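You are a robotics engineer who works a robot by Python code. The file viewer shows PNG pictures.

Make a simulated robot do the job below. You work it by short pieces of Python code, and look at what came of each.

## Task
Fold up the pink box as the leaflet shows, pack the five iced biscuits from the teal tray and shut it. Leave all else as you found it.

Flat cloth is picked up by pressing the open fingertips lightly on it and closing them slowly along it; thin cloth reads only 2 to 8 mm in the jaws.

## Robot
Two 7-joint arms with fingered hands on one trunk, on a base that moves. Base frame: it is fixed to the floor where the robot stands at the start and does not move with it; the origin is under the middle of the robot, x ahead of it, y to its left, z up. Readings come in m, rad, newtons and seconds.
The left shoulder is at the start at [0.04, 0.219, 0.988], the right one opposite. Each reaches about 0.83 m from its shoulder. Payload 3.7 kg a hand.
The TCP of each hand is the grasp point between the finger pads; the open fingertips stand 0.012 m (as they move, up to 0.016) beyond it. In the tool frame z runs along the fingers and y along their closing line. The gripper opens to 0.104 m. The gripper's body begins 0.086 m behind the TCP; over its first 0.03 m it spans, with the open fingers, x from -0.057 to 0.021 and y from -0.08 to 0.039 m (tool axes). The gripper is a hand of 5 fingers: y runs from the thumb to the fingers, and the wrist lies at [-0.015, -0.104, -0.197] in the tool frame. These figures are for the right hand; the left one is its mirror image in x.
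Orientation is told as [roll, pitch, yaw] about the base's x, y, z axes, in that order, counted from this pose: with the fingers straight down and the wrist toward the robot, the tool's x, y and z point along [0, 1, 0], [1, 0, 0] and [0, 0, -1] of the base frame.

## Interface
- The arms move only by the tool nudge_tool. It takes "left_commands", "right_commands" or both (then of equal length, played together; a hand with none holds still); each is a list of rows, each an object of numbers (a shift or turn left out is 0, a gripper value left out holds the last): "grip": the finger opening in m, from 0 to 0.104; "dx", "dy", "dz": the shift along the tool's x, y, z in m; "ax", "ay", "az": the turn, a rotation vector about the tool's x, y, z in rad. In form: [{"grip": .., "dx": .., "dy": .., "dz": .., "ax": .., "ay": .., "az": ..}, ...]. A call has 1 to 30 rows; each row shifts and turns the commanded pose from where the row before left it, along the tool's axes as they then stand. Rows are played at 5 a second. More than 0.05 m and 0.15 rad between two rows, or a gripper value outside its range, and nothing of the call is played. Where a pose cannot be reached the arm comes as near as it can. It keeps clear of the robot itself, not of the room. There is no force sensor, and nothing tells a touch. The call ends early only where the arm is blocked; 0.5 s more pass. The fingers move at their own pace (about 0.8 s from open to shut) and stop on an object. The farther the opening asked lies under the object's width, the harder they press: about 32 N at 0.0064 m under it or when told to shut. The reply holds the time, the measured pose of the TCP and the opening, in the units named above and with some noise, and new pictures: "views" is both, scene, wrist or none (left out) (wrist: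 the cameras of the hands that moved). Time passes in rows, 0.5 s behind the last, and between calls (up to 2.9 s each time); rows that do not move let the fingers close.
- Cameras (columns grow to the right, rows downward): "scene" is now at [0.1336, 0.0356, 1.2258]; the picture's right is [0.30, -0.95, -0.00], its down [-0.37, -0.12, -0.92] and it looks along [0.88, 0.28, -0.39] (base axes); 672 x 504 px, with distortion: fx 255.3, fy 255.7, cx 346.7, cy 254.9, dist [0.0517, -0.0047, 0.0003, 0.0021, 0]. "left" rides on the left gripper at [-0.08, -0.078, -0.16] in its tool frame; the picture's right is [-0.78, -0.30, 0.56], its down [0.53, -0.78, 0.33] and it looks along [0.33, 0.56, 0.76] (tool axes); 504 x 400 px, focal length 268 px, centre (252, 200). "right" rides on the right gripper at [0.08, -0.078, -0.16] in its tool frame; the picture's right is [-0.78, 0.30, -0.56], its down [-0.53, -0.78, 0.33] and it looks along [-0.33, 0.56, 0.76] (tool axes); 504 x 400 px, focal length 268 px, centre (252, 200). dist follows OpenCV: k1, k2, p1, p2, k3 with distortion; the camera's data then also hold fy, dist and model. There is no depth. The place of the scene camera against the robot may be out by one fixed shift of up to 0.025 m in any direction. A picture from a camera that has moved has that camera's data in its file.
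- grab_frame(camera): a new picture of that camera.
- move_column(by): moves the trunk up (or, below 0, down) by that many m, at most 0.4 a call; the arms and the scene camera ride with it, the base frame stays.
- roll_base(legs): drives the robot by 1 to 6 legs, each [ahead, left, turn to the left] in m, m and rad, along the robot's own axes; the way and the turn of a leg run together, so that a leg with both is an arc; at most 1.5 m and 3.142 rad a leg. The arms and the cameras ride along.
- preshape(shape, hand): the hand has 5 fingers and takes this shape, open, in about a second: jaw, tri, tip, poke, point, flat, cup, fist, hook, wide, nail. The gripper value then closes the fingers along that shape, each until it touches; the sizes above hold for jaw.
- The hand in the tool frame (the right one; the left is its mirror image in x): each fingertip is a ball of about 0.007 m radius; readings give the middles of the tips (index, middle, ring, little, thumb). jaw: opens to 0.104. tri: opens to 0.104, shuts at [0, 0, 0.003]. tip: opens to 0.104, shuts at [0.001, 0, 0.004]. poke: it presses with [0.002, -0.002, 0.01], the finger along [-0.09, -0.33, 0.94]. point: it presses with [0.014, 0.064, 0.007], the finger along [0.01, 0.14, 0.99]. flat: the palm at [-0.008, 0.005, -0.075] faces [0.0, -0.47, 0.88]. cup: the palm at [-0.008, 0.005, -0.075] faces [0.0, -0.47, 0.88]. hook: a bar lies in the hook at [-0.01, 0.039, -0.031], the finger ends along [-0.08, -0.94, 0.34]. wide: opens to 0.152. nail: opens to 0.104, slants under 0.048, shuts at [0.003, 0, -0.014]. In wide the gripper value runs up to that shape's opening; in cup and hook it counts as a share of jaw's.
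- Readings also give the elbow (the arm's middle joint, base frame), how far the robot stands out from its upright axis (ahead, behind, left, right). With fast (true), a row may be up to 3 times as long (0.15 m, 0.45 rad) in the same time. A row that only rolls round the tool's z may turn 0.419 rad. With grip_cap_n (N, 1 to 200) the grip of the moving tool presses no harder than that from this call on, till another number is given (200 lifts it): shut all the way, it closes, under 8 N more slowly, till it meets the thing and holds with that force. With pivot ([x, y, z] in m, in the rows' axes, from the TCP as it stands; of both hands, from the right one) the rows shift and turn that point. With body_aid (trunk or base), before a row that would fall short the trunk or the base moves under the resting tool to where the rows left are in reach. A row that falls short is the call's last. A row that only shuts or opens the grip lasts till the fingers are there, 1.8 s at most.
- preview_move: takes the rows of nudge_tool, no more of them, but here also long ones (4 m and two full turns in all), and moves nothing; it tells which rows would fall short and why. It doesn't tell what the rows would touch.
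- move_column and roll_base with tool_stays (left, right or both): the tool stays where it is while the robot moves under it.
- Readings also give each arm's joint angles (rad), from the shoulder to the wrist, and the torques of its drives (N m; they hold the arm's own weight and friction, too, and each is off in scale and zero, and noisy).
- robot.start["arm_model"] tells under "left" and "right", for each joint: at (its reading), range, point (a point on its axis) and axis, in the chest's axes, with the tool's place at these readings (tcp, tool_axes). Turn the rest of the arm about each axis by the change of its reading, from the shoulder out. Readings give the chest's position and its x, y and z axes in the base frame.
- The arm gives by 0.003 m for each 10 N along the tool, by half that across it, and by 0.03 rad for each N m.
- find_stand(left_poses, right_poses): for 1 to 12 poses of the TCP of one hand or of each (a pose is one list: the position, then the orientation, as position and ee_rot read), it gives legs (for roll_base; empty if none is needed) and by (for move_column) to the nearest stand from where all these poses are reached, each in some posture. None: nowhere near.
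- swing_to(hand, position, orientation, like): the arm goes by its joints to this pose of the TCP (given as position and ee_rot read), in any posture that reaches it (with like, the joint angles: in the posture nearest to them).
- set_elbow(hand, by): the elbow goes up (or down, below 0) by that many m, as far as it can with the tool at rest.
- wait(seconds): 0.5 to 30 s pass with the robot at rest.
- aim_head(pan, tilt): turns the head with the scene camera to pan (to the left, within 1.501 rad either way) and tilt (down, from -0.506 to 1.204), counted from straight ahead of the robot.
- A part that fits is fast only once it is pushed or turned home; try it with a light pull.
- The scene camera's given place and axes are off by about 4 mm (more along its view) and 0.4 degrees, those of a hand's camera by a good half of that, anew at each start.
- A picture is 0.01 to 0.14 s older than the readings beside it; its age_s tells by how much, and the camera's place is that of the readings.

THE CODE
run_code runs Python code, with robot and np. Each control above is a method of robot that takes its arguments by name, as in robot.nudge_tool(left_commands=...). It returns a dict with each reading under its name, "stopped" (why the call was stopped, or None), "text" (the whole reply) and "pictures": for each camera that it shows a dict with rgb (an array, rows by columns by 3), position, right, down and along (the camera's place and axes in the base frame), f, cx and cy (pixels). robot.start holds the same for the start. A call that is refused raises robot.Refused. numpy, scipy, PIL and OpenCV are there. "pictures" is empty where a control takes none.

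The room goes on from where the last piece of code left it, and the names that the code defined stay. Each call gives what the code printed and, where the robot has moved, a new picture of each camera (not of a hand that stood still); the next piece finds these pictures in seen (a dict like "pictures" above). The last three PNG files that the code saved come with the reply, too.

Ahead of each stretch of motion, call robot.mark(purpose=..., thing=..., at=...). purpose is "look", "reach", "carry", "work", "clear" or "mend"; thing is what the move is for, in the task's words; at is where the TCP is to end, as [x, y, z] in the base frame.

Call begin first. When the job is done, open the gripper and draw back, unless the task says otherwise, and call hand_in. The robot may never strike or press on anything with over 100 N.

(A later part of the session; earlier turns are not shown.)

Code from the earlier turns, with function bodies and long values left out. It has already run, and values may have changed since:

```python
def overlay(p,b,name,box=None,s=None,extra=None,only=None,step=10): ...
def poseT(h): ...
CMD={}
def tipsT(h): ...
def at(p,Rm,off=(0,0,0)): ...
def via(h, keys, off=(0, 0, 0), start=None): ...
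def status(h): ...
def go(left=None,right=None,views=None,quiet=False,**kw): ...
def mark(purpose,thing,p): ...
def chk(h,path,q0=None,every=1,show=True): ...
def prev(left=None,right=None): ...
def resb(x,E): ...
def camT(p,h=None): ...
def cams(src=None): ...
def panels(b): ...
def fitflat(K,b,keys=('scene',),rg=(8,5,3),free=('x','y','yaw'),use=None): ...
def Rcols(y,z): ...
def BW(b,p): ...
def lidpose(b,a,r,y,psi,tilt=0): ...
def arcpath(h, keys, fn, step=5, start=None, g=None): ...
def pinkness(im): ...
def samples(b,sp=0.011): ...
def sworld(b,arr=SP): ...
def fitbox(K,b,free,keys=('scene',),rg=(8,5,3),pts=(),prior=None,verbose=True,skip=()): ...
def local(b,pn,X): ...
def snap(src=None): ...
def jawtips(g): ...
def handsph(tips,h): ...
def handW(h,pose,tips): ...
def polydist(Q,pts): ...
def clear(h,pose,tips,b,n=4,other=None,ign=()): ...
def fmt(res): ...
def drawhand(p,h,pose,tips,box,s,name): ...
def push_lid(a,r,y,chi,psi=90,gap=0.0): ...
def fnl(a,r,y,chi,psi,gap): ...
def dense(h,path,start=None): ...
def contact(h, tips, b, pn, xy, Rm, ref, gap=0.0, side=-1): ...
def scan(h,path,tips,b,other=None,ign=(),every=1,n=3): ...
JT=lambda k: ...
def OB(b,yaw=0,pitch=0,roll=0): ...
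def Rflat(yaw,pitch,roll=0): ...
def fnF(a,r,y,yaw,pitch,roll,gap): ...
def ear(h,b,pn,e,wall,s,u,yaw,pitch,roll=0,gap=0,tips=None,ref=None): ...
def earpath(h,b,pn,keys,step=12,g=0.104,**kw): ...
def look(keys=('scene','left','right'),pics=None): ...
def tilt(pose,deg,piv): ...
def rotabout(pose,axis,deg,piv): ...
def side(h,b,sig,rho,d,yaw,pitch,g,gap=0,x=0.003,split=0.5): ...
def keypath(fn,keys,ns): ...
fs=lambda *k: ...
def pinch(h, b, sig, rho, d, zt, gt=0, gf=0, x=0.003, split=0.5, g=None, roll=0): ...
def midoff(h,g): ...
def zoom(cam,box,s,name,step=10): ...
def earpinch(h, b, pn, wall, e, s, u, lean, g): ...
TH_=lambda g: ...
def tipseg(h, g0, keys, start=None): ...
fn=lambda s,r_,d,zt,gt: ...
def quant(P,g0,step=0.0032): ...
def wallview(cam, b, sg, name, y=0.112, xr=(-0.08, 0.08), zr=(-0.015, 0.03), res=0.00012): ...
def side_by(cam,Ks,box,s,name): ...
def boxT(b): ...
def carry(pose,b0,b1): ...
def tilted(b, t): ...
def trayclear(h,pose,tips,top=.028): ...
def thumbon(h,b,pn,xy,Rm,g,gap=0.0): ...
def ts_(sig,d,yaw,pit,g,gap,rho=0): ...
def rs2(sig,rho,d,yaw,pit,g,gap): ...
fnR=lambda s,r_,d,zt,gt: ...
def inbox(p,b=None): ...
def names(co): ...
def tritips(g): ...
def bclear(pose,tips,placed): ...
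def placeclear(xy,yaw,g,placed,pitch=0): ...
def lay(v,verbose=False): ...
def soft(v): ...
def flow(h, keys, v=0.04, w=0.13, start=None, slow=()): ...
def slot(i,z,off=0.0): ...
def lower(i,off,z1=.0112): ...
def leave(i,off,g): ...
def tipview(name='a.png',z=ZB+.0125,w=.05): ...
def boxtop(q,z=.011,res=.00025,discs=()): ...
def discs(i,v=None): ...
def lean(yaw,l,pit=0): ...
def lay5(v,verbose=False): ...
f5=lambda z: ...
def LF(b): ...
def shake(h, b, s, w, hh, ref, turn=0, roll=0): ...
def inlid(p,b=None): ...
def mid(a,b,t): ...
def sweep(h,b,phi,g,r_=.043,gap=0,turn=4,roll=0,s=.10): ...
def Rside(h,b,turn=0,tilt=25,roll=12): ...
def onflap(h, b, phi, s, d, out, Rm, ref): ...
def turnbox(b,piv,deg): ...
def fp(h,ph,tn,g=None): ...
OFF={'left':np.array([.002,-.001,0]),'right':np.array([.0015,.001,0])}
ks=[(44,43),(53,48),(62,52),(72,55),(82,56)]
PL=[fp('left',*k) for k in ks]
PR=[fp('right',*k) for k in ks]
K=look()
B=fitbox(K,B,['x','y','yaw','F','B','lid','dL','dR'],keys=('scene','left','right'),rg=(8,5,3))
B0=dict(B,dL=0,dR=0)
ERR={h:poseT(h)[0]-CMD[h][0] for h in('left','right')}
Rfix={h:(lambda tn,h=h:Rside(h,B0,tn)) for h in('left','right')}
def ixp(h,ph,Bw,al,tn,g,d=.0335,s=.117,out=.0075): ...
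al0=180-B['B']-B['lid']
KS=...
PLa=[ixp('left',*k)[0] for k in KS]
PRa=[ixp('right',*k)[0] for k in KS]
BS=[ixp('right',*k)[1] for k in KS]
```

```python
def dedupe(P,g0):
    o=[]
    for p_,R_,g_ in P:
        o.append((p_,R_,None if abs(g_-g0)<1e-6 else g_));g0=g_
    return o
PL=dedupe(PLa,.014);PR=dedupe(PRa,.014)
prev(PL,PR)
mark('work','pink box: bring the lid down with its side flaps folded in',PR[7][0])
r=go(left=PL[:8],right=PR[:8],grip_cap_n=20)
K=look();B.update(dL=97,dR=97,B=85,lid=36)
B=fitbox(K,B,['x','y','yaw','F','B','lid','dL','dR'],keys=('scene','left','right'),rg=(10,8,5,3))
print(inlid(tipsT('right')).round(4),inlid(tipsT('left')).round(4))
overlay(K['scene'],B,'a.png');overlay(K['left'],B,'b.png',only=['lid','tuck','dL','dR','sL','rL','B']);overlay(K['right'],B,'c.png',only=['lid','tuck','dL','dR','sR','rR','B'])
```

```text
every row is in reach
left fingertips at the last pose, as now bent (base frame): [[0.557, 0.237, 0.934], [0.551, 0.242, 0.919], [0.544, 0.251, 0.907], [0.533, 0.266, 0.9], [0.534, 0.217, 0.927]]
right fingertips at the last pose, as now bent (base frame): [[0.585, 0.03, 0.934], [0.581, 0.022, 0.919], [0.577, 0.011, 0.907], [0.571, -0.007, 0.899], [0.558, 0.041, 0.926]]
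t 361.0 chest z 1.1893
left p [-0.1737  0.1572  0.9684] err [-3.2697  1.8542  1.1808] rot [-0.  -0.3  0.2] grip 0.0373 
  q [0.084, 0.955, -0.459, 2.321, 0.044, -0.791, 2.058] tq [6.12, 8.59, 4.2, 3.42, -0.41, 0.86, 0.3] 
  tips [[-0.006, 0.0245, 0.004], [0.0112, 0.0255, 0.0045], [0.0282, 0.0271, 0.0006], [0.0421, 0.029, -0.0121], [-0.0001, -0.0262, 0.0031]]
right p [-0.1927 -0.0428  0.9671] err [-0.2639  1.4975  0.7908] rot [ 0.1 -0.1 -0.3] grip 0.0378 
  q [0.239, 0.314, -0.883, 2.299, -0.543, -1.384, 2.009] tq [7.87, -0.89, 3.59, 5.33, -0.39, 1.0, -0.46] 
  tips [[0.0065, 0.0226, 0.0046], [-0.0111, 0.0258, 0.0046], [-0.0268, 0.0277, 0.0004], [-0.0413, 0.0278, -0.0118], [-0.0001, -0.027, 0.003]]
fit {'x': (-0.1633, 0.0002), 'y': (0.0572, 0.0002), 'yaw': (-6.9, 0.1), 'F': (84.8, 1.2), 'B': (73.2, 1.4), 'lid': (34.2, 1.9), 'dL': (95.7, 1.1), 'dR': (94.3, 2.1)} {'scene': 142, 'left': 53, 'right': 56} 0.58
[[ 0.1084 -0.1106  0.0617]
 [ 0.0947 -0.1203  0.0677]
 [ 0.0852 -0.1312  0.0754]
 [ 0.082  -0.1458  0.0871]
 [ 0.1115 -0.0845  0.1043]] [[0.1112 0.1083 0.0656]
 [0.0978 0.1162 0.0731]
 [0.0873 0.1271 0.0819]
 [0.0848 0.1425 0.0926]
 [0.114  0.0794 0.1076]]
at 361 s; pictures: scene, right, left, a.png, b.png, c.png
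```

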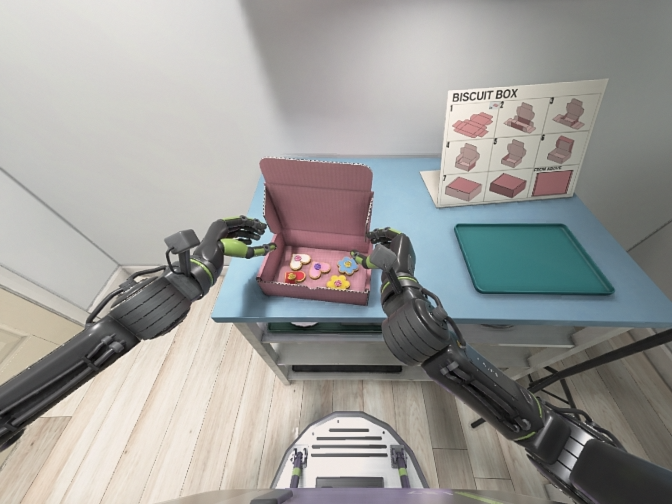

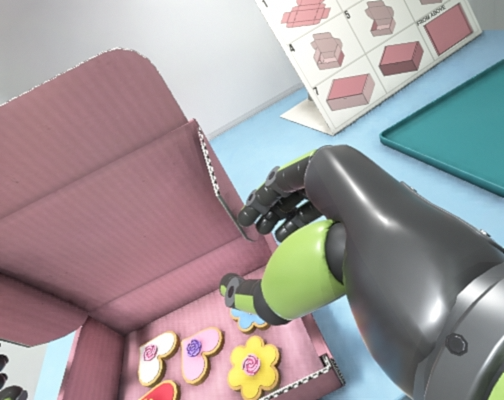

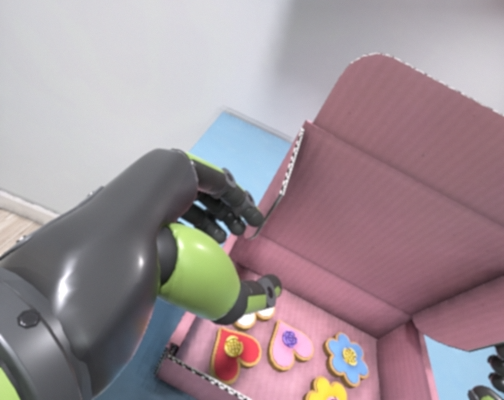

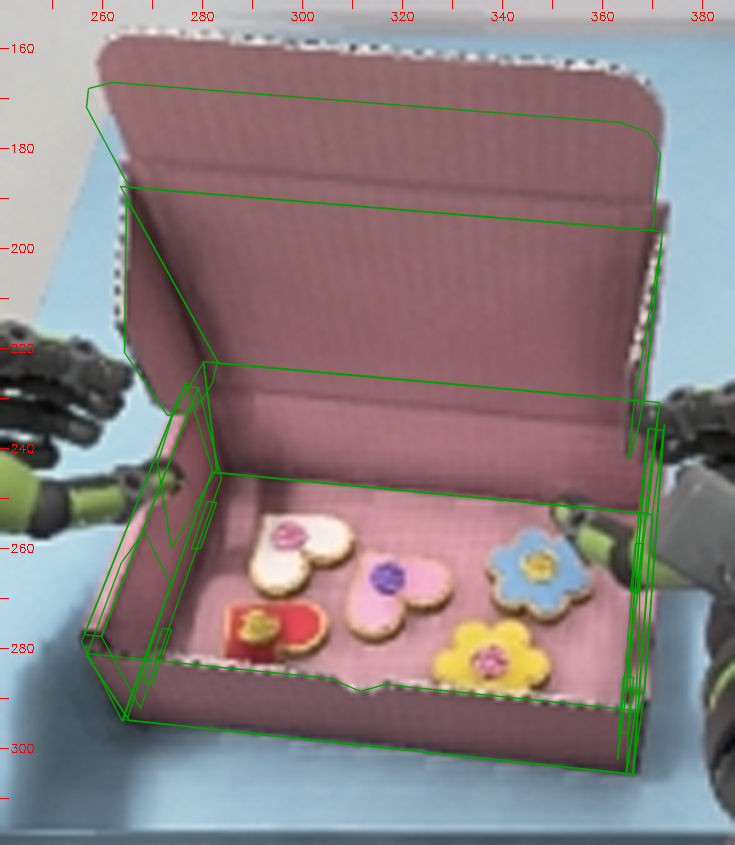

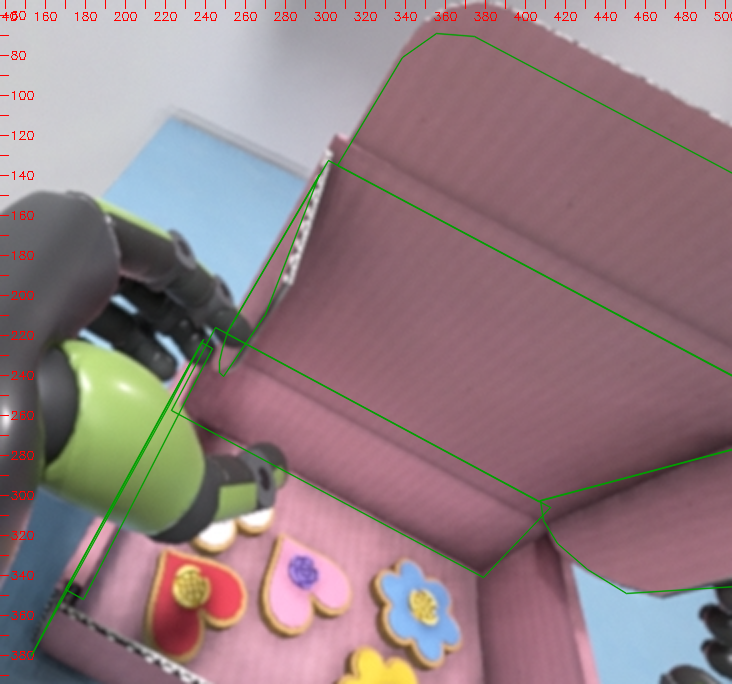

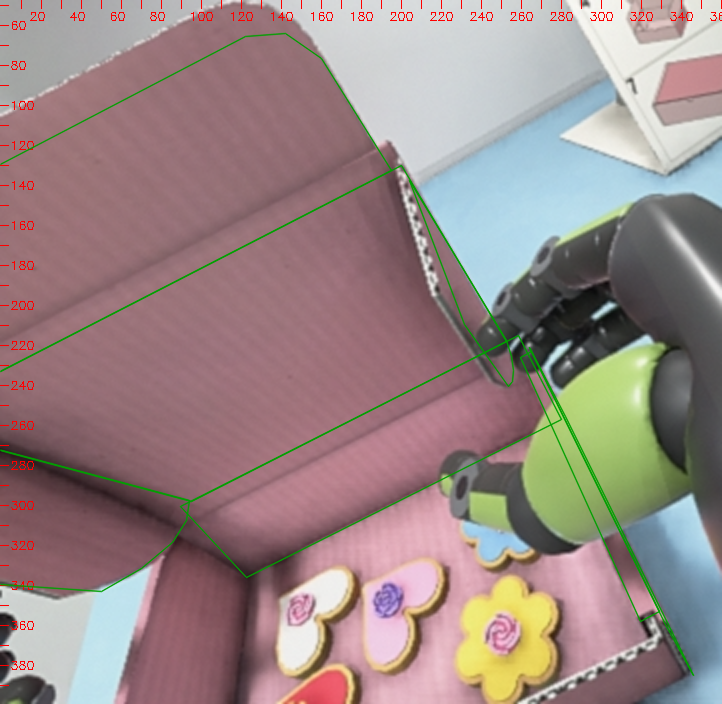

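```python
B.update(dL=98,dR=100,B=89,lid=14)
B=fitbox(K,B,['x','y','yaw','F','B','lid','dL','dR'],keys=('scene','left','right'),rg=(8,5,3))
print(inlid(tipsT('right')).round(4),inlid(tipsT('left')).round(4))
overlay(K['scene'],B,'a.png');zoom('left',(190,110,340,300),6,'b.png');zoom('right',(160,110,310,300),6,'c.png')
```

```text
fit {'x': (-0.1633, 0.0002), 'y': (0.0573, 0.0002), 'yaw': (-7.0, 0.1), 'F': (85.0, 1.2), 'B': (84.8, 0.8), 'lid': (14.5, 0.9), 'dL': (97.5, 0.7), 'dR': (94.6, 1.5)} {'scene': 156, 'left': 61, 'right': 69} 0.6
[[ 0.094  -0.1107  0.0632]
 [ 0.0796 -0.1205  0.0672]
 [ 0.0691 -0.1314  0.0735]
 [ 0.0643 -0.1459  0.0847]
 [ 0.0912 -0.0847  0.1058]] [[0.0962 0.1082 0.0676]
 [0.0819 0.116  0.0731]
 [0.0703 0.127  0.0804]
 [0.0663 0.1423 0.0907]
 [0.0932 0.0792 0.1095]]
at 361 s; pictures: a.png, b.png, c.png
```

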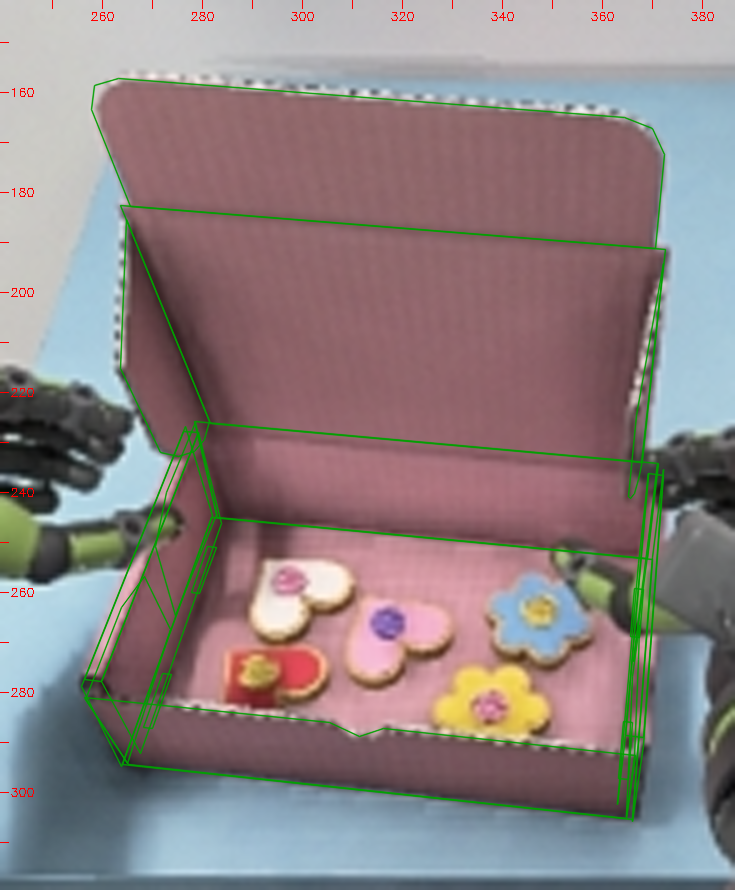

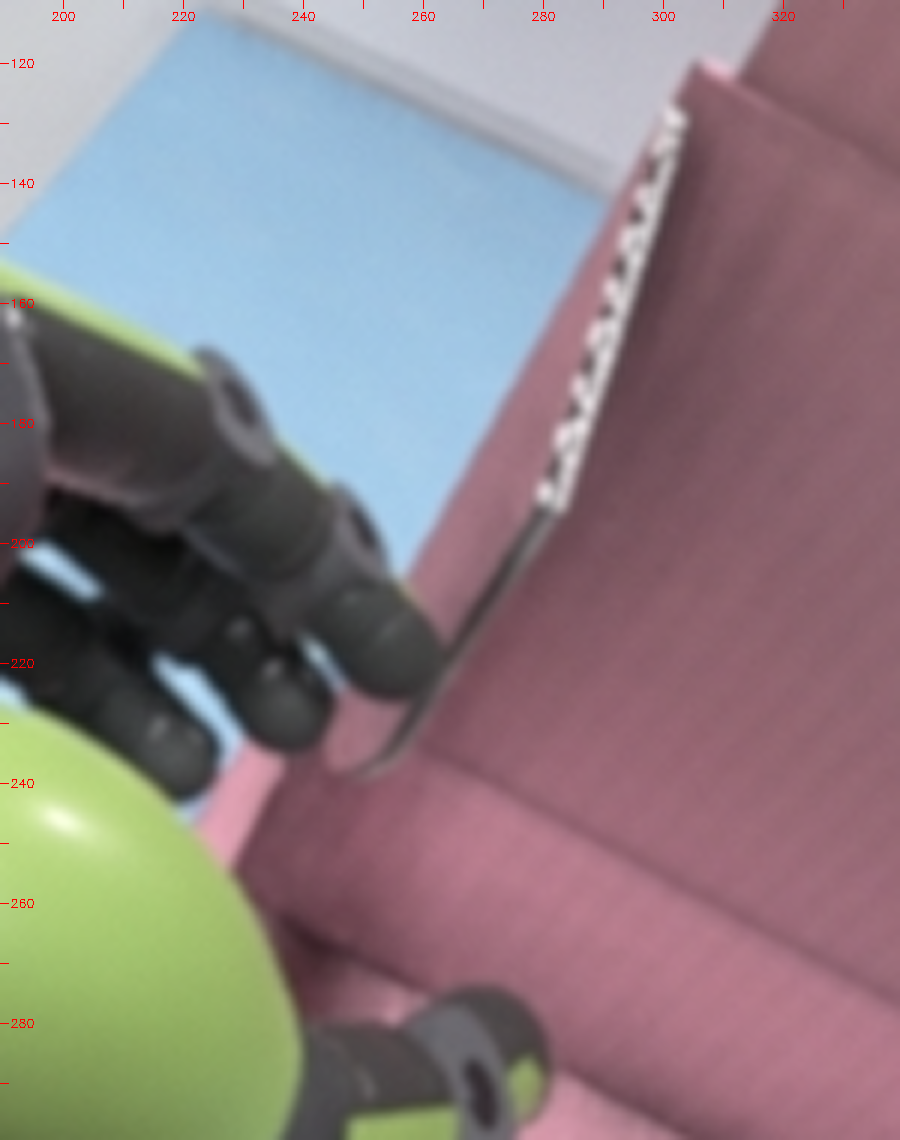

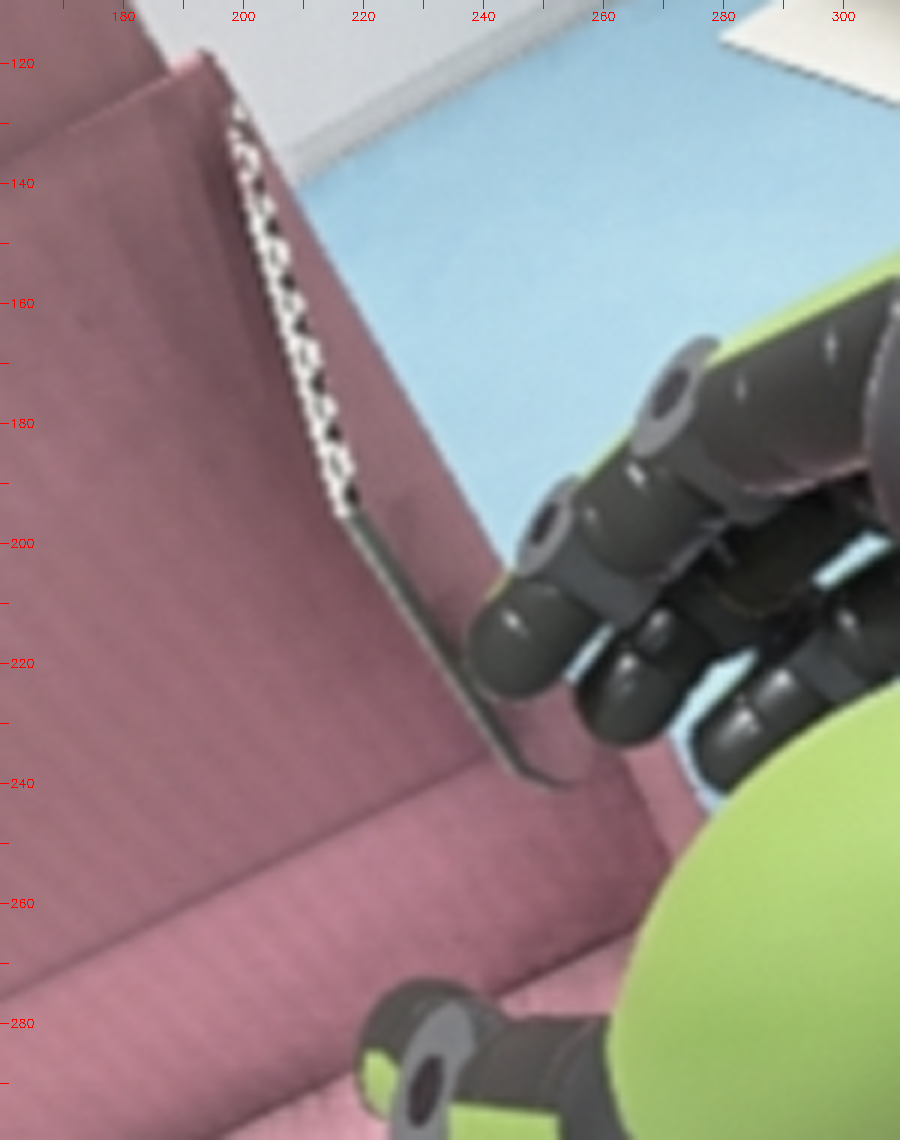

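```python
B0=dict(B,dL=0,dR=0);Bw0=B['B'];al0=180-B['B']-B['lid']
ERR={h:poseT(h)[0]-CMD[h][0] for h in('left','right')}
Rfix={h:(lambda tn,h=h,Bo=dict(B0,B=80,lid=3.4):Rside(h,Bo,tn)) for h in('left','right')}
KS=[(91,.060,.098,46),(84,.055,.103,49),(75,.050,.108,52),(66,.046,.112,54)]
PL=[(*ixp('left',ph,Bw0,al0,tn,.038,d=d_,s=s_)[0][:2],None) for ph,d_,s_,tn in KS];PR=[(*ixp('right',ph,Bw0,al0,tn,.038,d=d_,s=s_)[0][:2],None) for ph,d_,s_,tn in KS]
print([(p_[0]-CMD['left'][0]).round(4) for p_ in PL],[(p_[0]-CMD['right'][0]).round(4) for p_ in PR])
mark('mend','pink box: take the side flaps of the lid in a pinch again',PR[-1][0])
r=go(left=PL,right=PR,grip_cap_n=12)
K=look();B.update(dL=66,dR=66)
B=fitbox(K,B,['x','y','yaw','F','B','lid','dL','dR'],keys=('scene','left','right'),rg=(10,8,5,3))
print(inlid(tipsT('right')).round(4),inlid(tipsT('left')).round(4))
overlay(K['scene'],B,'a.png');overlay(K['left'],B,'b.png',only=['lid','tuck','dL','dR','sL','rL','B']);overlay(K['right'],B,'c.png',only=['lid','tuck','dL','dR','sR','rR','B'])
```

```text
[array([0.0067, 0.0055, 0.0031]), array([0.0133, 0.0103, 0.009 ]), array([0.0213, 0.0152, 0.0151]), array([0.0289, 0.0189, 0.0202])] [array([ 0.0014, -0.0004,  0.0043]), array([ 0.0067, -0.0067,  0.0102]), array([ 0.0133, -0.0134,  0.0162]), array([ 0.0198, -0.0189,  0.0213])]
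t 362.4 chest z 1.1874
left p [-0.1441  0.1751  0.9851] err [-2.6288  0.8447 -2.2728] rot [-0.3 -0.2 -0.1] grip 0.0382 
  q [0.188, 0.867, -0.456, 2.311, 0.024, -0.993, 2.046] tq [6.35, 8.11, 4.78, 3.13, -0.82, 0.75, 0.36] 
  tips [[-0.0057, 0.0282, 0.0039], [0.0112, 0.0255, 0.0045], [0.0282, 0.0271, 0.0006], [0.0421, 0.029, -0.0121], [-0.0001, -0.0262, 0.0031]]
right p [-0.1738 -0.062   0.9888] err [-1.1019  1.1781  1.1542] rot [-0.1  0.2  0.1] grip 0.0366 
  q [0.304, 0.197, -0.862, 2.262, -0.649, -1.573, 1.969] tq [8.47, -1.78, 3.74, 5.28, -0.86, 1.03, -0.32] 
  tips [[0.0059, 0.0257, 0.0052], [-0.0111, 0.0258, 0.0046], [-0.0268, 0.0277, 0.0004], [-0.0413, 0.0278, -0.0118], [-0.0001, -0.027, 0.003]]
fit {'x': (-0.1544, 0.0002), 'y': (0.0562, 0.0002), 'yaw': (-6.9, 0.1), 'F': (64.7, 17.9), 'B': (83.5, 1.0), 'lid': (7.5, 1.2), 'dL': (68.3, 0.6), 'dR': (72.9, 0.5)} {'scene': 146, 'left': 31, 'right': 44} 0.62
[[ 0.1053 -0.1335  0.0647]
 [ 0.0912 -0.1409  0.0706]
 [ 0.0803 -0.151   0.0774]
 [ 0.0743 -0.1636  0.0903]
 [ 0.0961 -0.0982  0.1032]] [[0.1024 0.1357 0.063 ]
 [0.0874 0.1402 0.0699]
 [0.075  0.1504 0.0769]
 [0.0699 0.1643 0.0887]
 [0.0926 0.0982 0.1017]]
at 363 s; pictures: scene, right, left, a.png, b.png, c.png
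```

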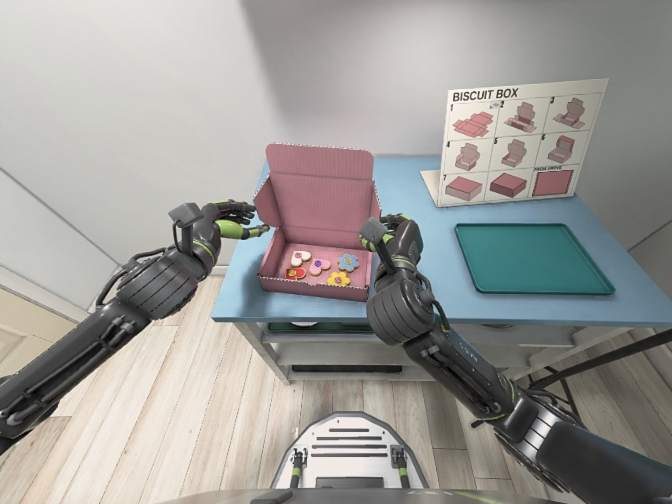

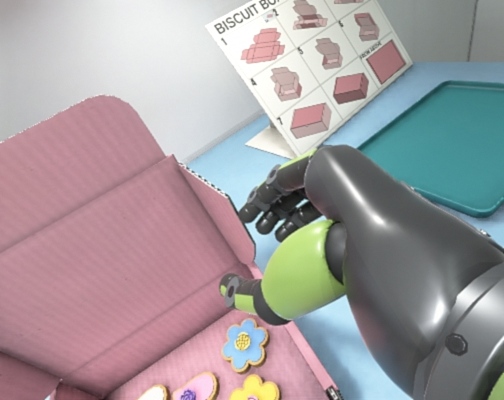

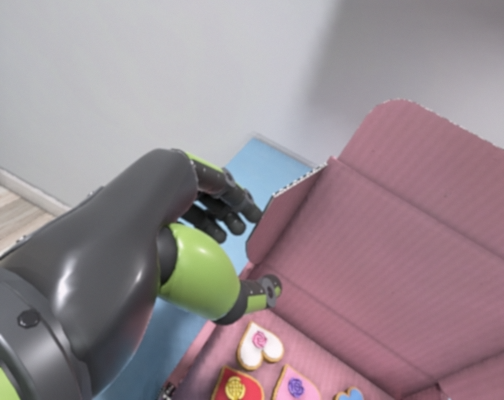

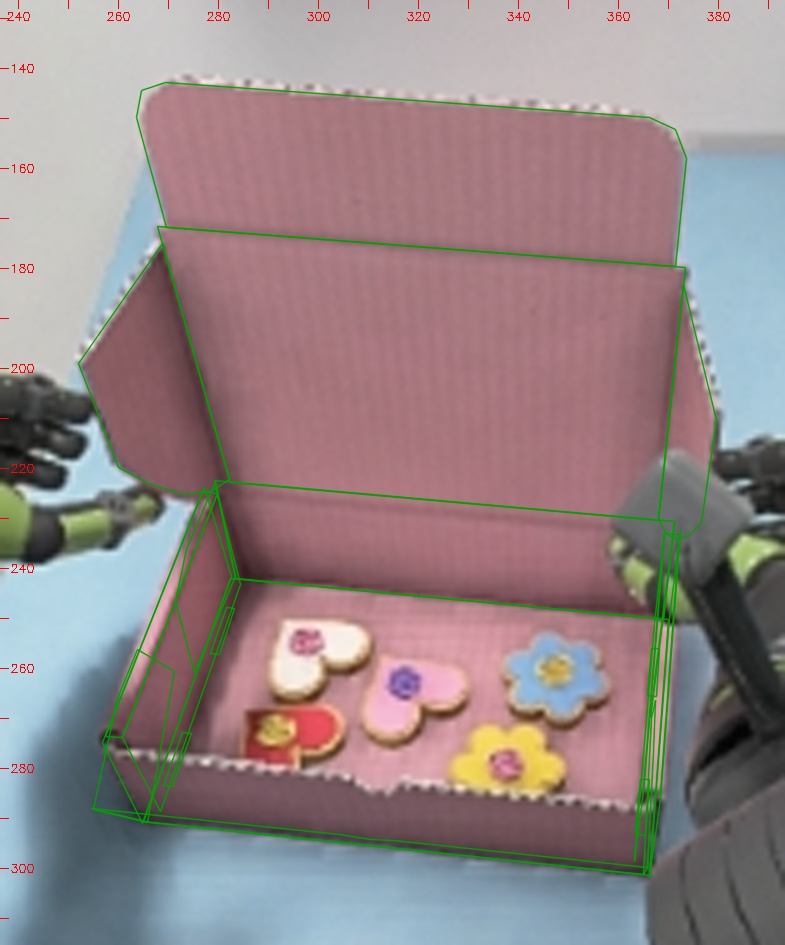

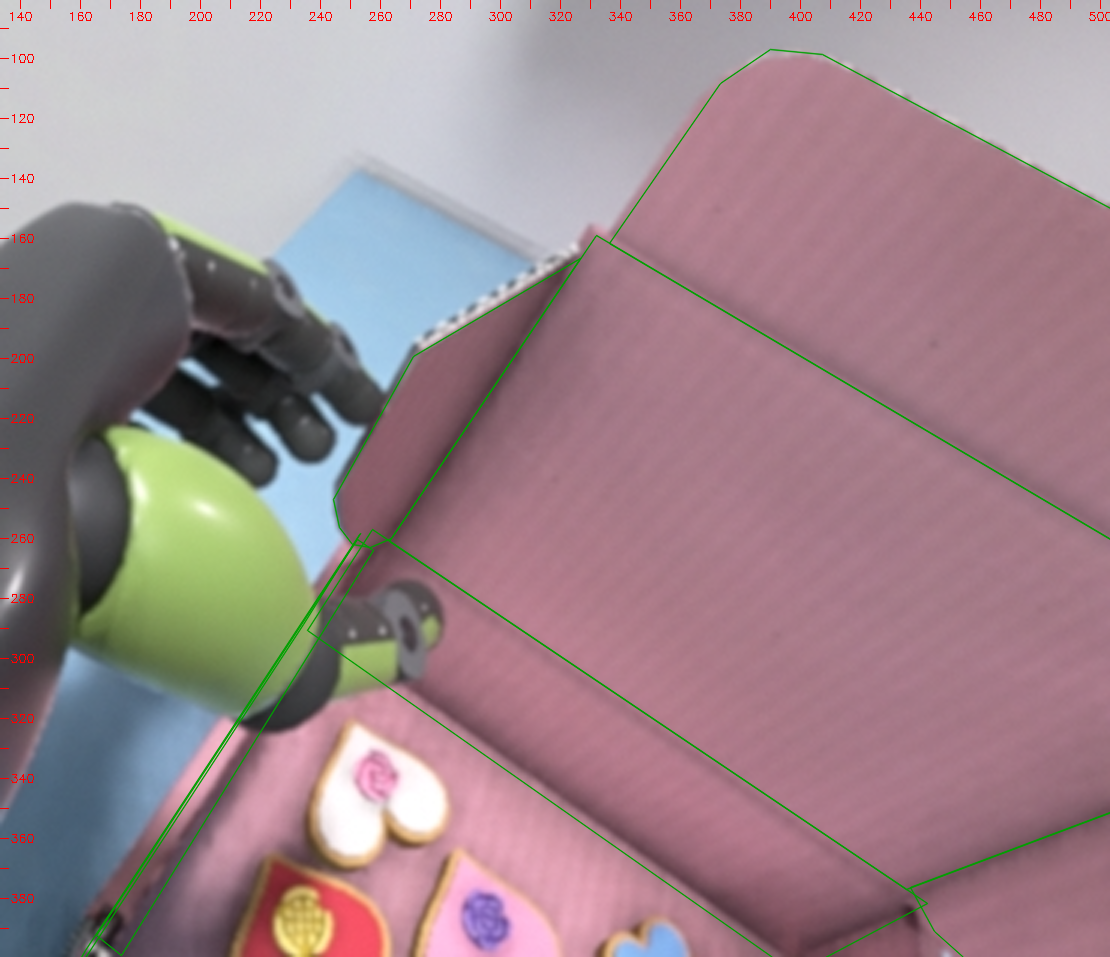

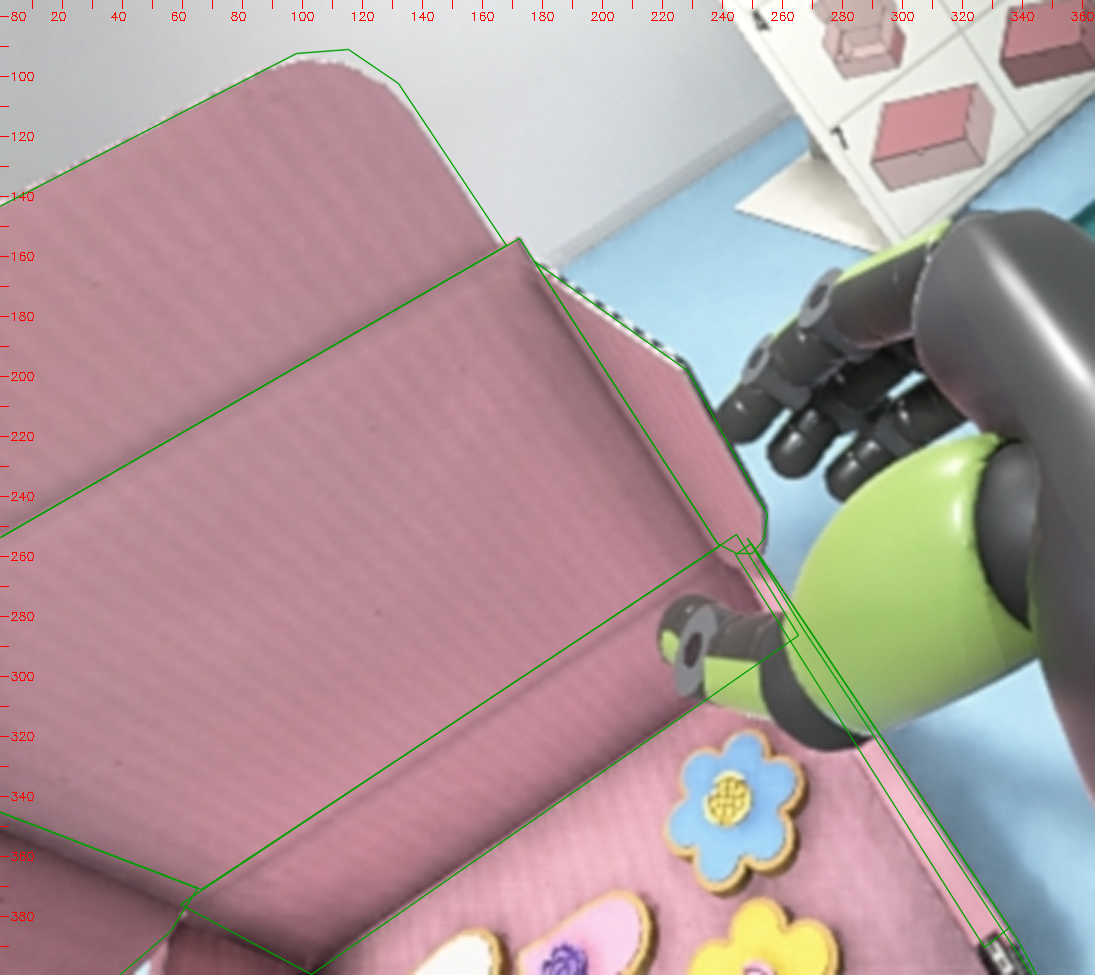

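```python
B['F']=85.;B0=dict(B,dL=0,dR=0);o_,A_=LF(B);S_,Y_,N_=A_.T
def outp(h):
    sg=1 if h=='left' else -1;p_,R_=CMD[h]
    return [(p_+sg*Y_*w+N_*n+S_*s_,R_,None) for w,n,s_ in((.012,0,.002),(.027,-.002,.005),(.040,-.008,.008))]
mark('mend','pink box: take the side flaps of the lid in a pinch again',outp('right')[-1][0])
r=go(left=outp('left'),right=outp('right'),grip_cap_n=12)
K=look();B.update(dL=48,dR=48)
B=fitbox(K,B,['x','y','yaw','B','lid','dL','dR'],keys=('scene','left','right'),rg=(10,8,5,3))
print(inlid(tipsT('right')).round(4),inlid(tipsT('left')).round(4))
overlay(K['scene'],B,'a.png');overlay(K['left'],B,'b.png',only=['lid','tuck','dL','dR','sL','rL','B']);overlay(K['right'],B,'c.png',only=['lid','tuck','dL','dR','sR','rR','B'])
```

```text
t 364.2 chest z 1.1871
left p [-0.1306  0.2145  0.9948] err [-1.7713  1.5001 -0.72  ] rot [-0.3 -0.2 -0.1] grip 0.0378 
  q [0.175, 0.991, -0.384, 2.257, 0.134, -0.878, 2.068] tq [6.24, 8.92, 5.4, 2.44, -0.84, 0.54, 0.32] 
  tips [[-0.0057, 0.0262, 0.0041], [0.0112, 0.0255, 0.0045], [0.0282, 0.0271, 0.0006], [0.0421, 0.029, -0.0121], [-0.0001, -0.0262, 0.0031]]
right p [-0.1719 -0.1009  0.9963] err [-2.2675  2.9575  0.507 ] rot [-0.1  0.2  0.1] grip 0.0384 
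  q [0.291, 0.304, -0.766, 2.34, -0.539, -1.552, 1.951] tq [8.51, -0.59, 4.24, 4.86, -0.89, 0.78, -0.37] 
  tips [[0.0062, 0.0264, 0.0046], [-0.0111, 0.0258, 0.0046], [-0.0268, 0.0277, 0.0004], [-0.0413, 0.0278, -0.0118], [-0.0001, -0.027, 0.003]]
fit {'x': (-0.1544, 0.0002), 'y': (0.0561, 0.0002), 'yaw': (-6.9, 0.1), 'B': (85.5, 0.8), 'lid': (7.3, 1.1), 'dL': (47.3, 0.6), 'dR': (48.5, 0.5)} {'scene': 189, 'left': 40, 'right': 43} 0.66
[[ 0.1147 -0.1725  0.0522]
 [ 0.1001 -0.1792  0.0588]
 [ 0.0894 -0.1893  0.0659]
 [ 0.0838 -0.2018  0.0789]
 [ 0.106  -0.1365  0.0912]] [[0.1129 0.1749 0.0497]
 [0.0984 0.1811 0.0558]
 [0.0862 0.1913 0.0632]
 [0.0814 0.2052 0.0751]
 [0.1046 0.1391 0.0874]]
at 364 s; pictures: scene, right, left, a.png, b.png, c.png
```

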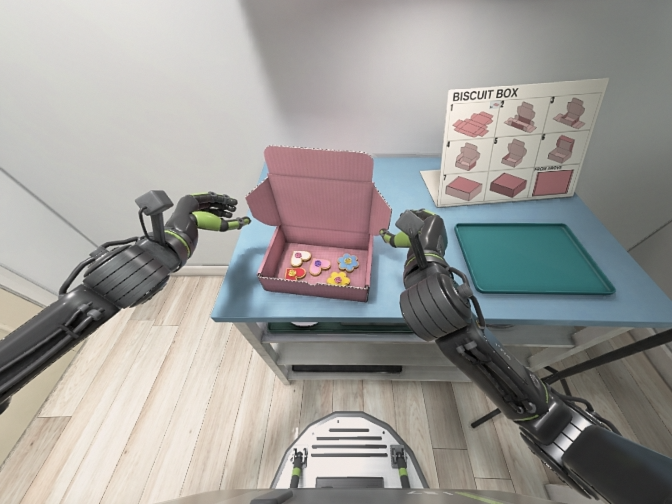

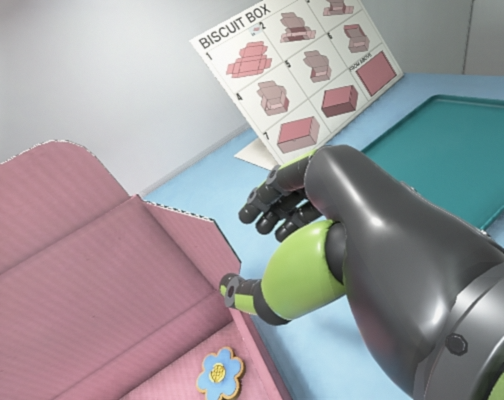

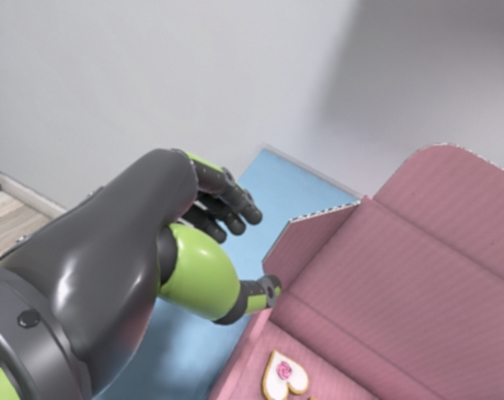

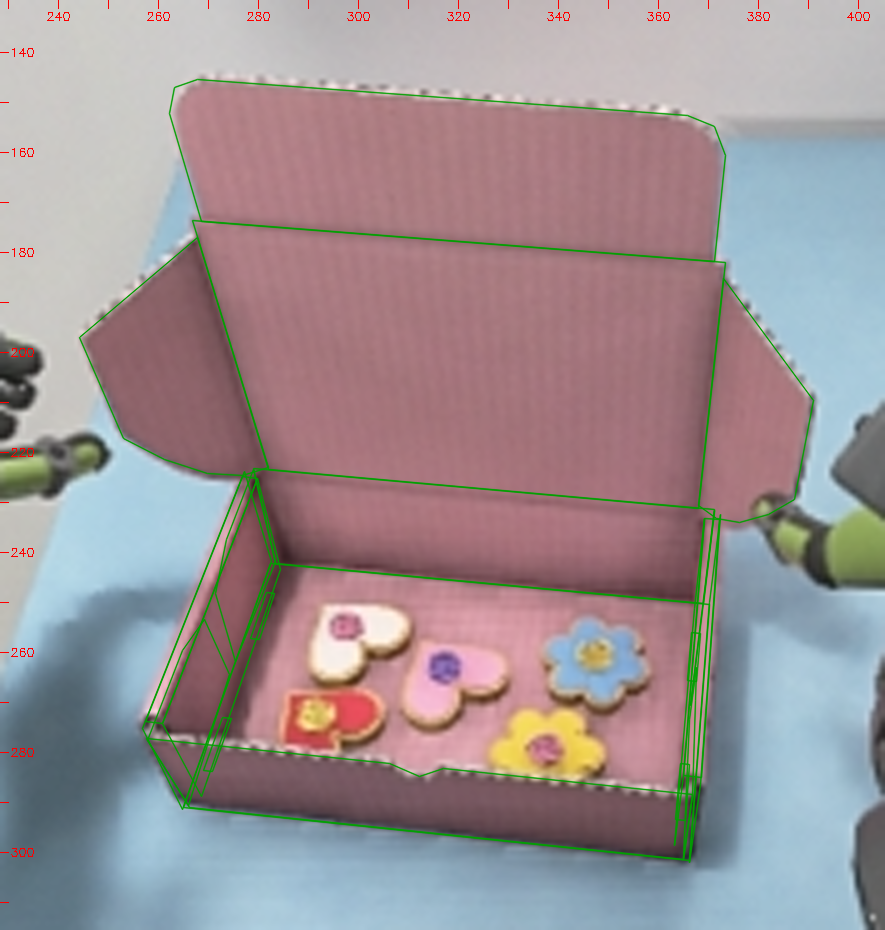

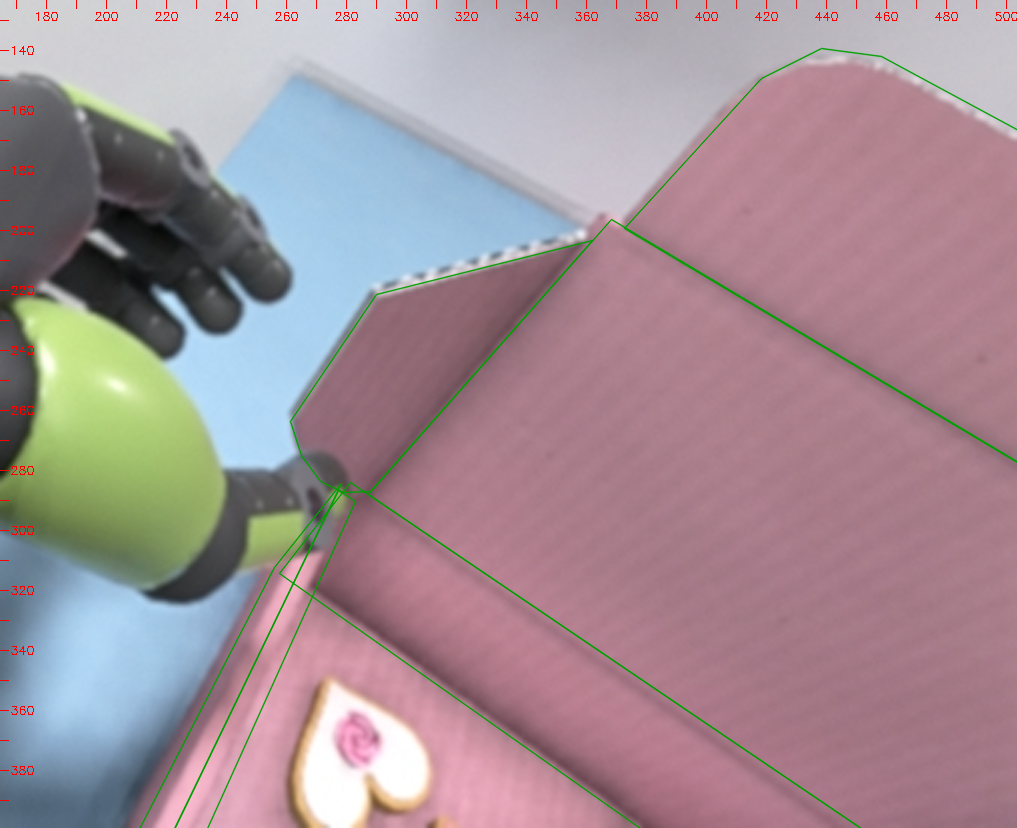

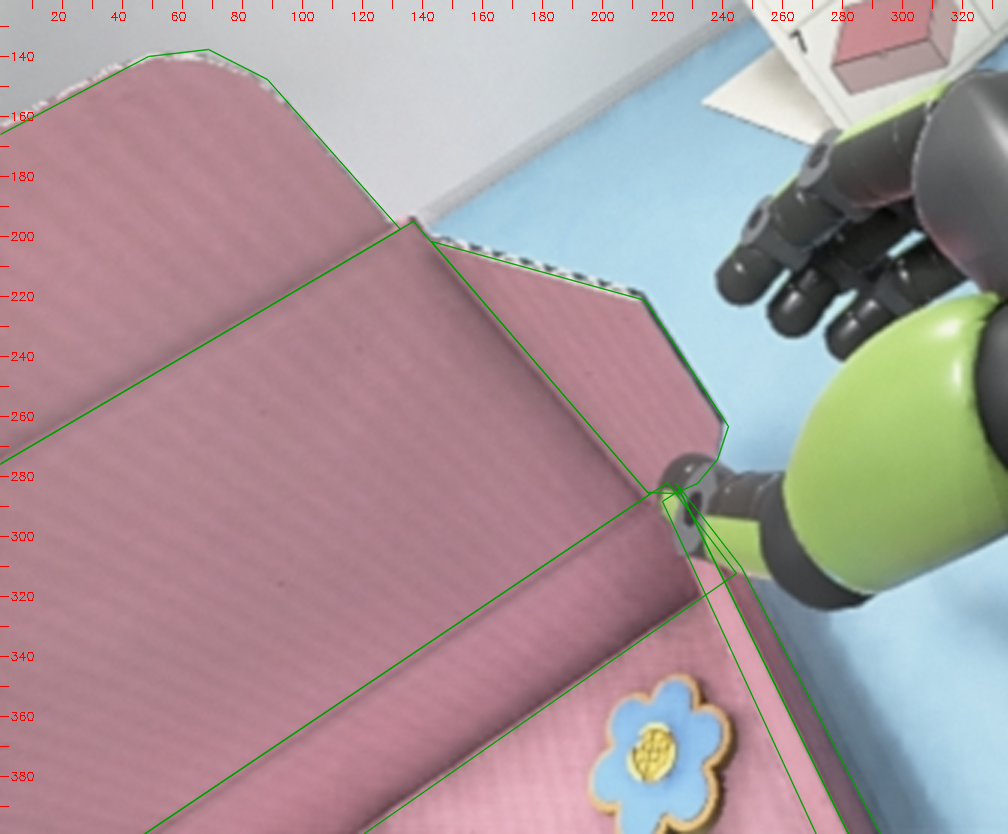

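```python
import inspect
K=look()
print(B)
print(status())
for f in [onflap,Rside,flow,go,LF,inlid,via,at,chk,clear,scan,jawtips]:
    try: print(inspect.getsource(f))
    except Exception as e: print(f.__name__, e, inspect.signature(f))
overlay(K['scene'],B,'ov_s.png')
overlay(K['left'],B,'ov_l.png')
overlay(K['right'],B,'ov_r.png')
```

```text
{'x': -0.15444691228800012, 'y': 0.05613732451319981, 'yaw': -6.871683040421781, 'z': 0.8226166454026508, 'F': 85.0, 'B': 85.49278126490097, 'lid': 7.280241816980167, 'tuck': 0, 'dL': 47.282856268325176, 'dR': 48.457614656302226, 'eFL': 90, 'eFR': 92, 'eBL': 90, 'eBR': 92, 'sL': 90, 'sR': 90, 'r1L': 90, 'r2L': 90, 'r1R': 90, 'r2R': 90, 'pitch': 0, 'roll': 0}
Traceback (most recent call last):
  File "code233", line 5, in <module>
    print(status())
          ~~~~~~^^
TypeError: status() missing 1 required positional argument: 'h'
at 364 s; pictures: none, as the robot has not moved
```

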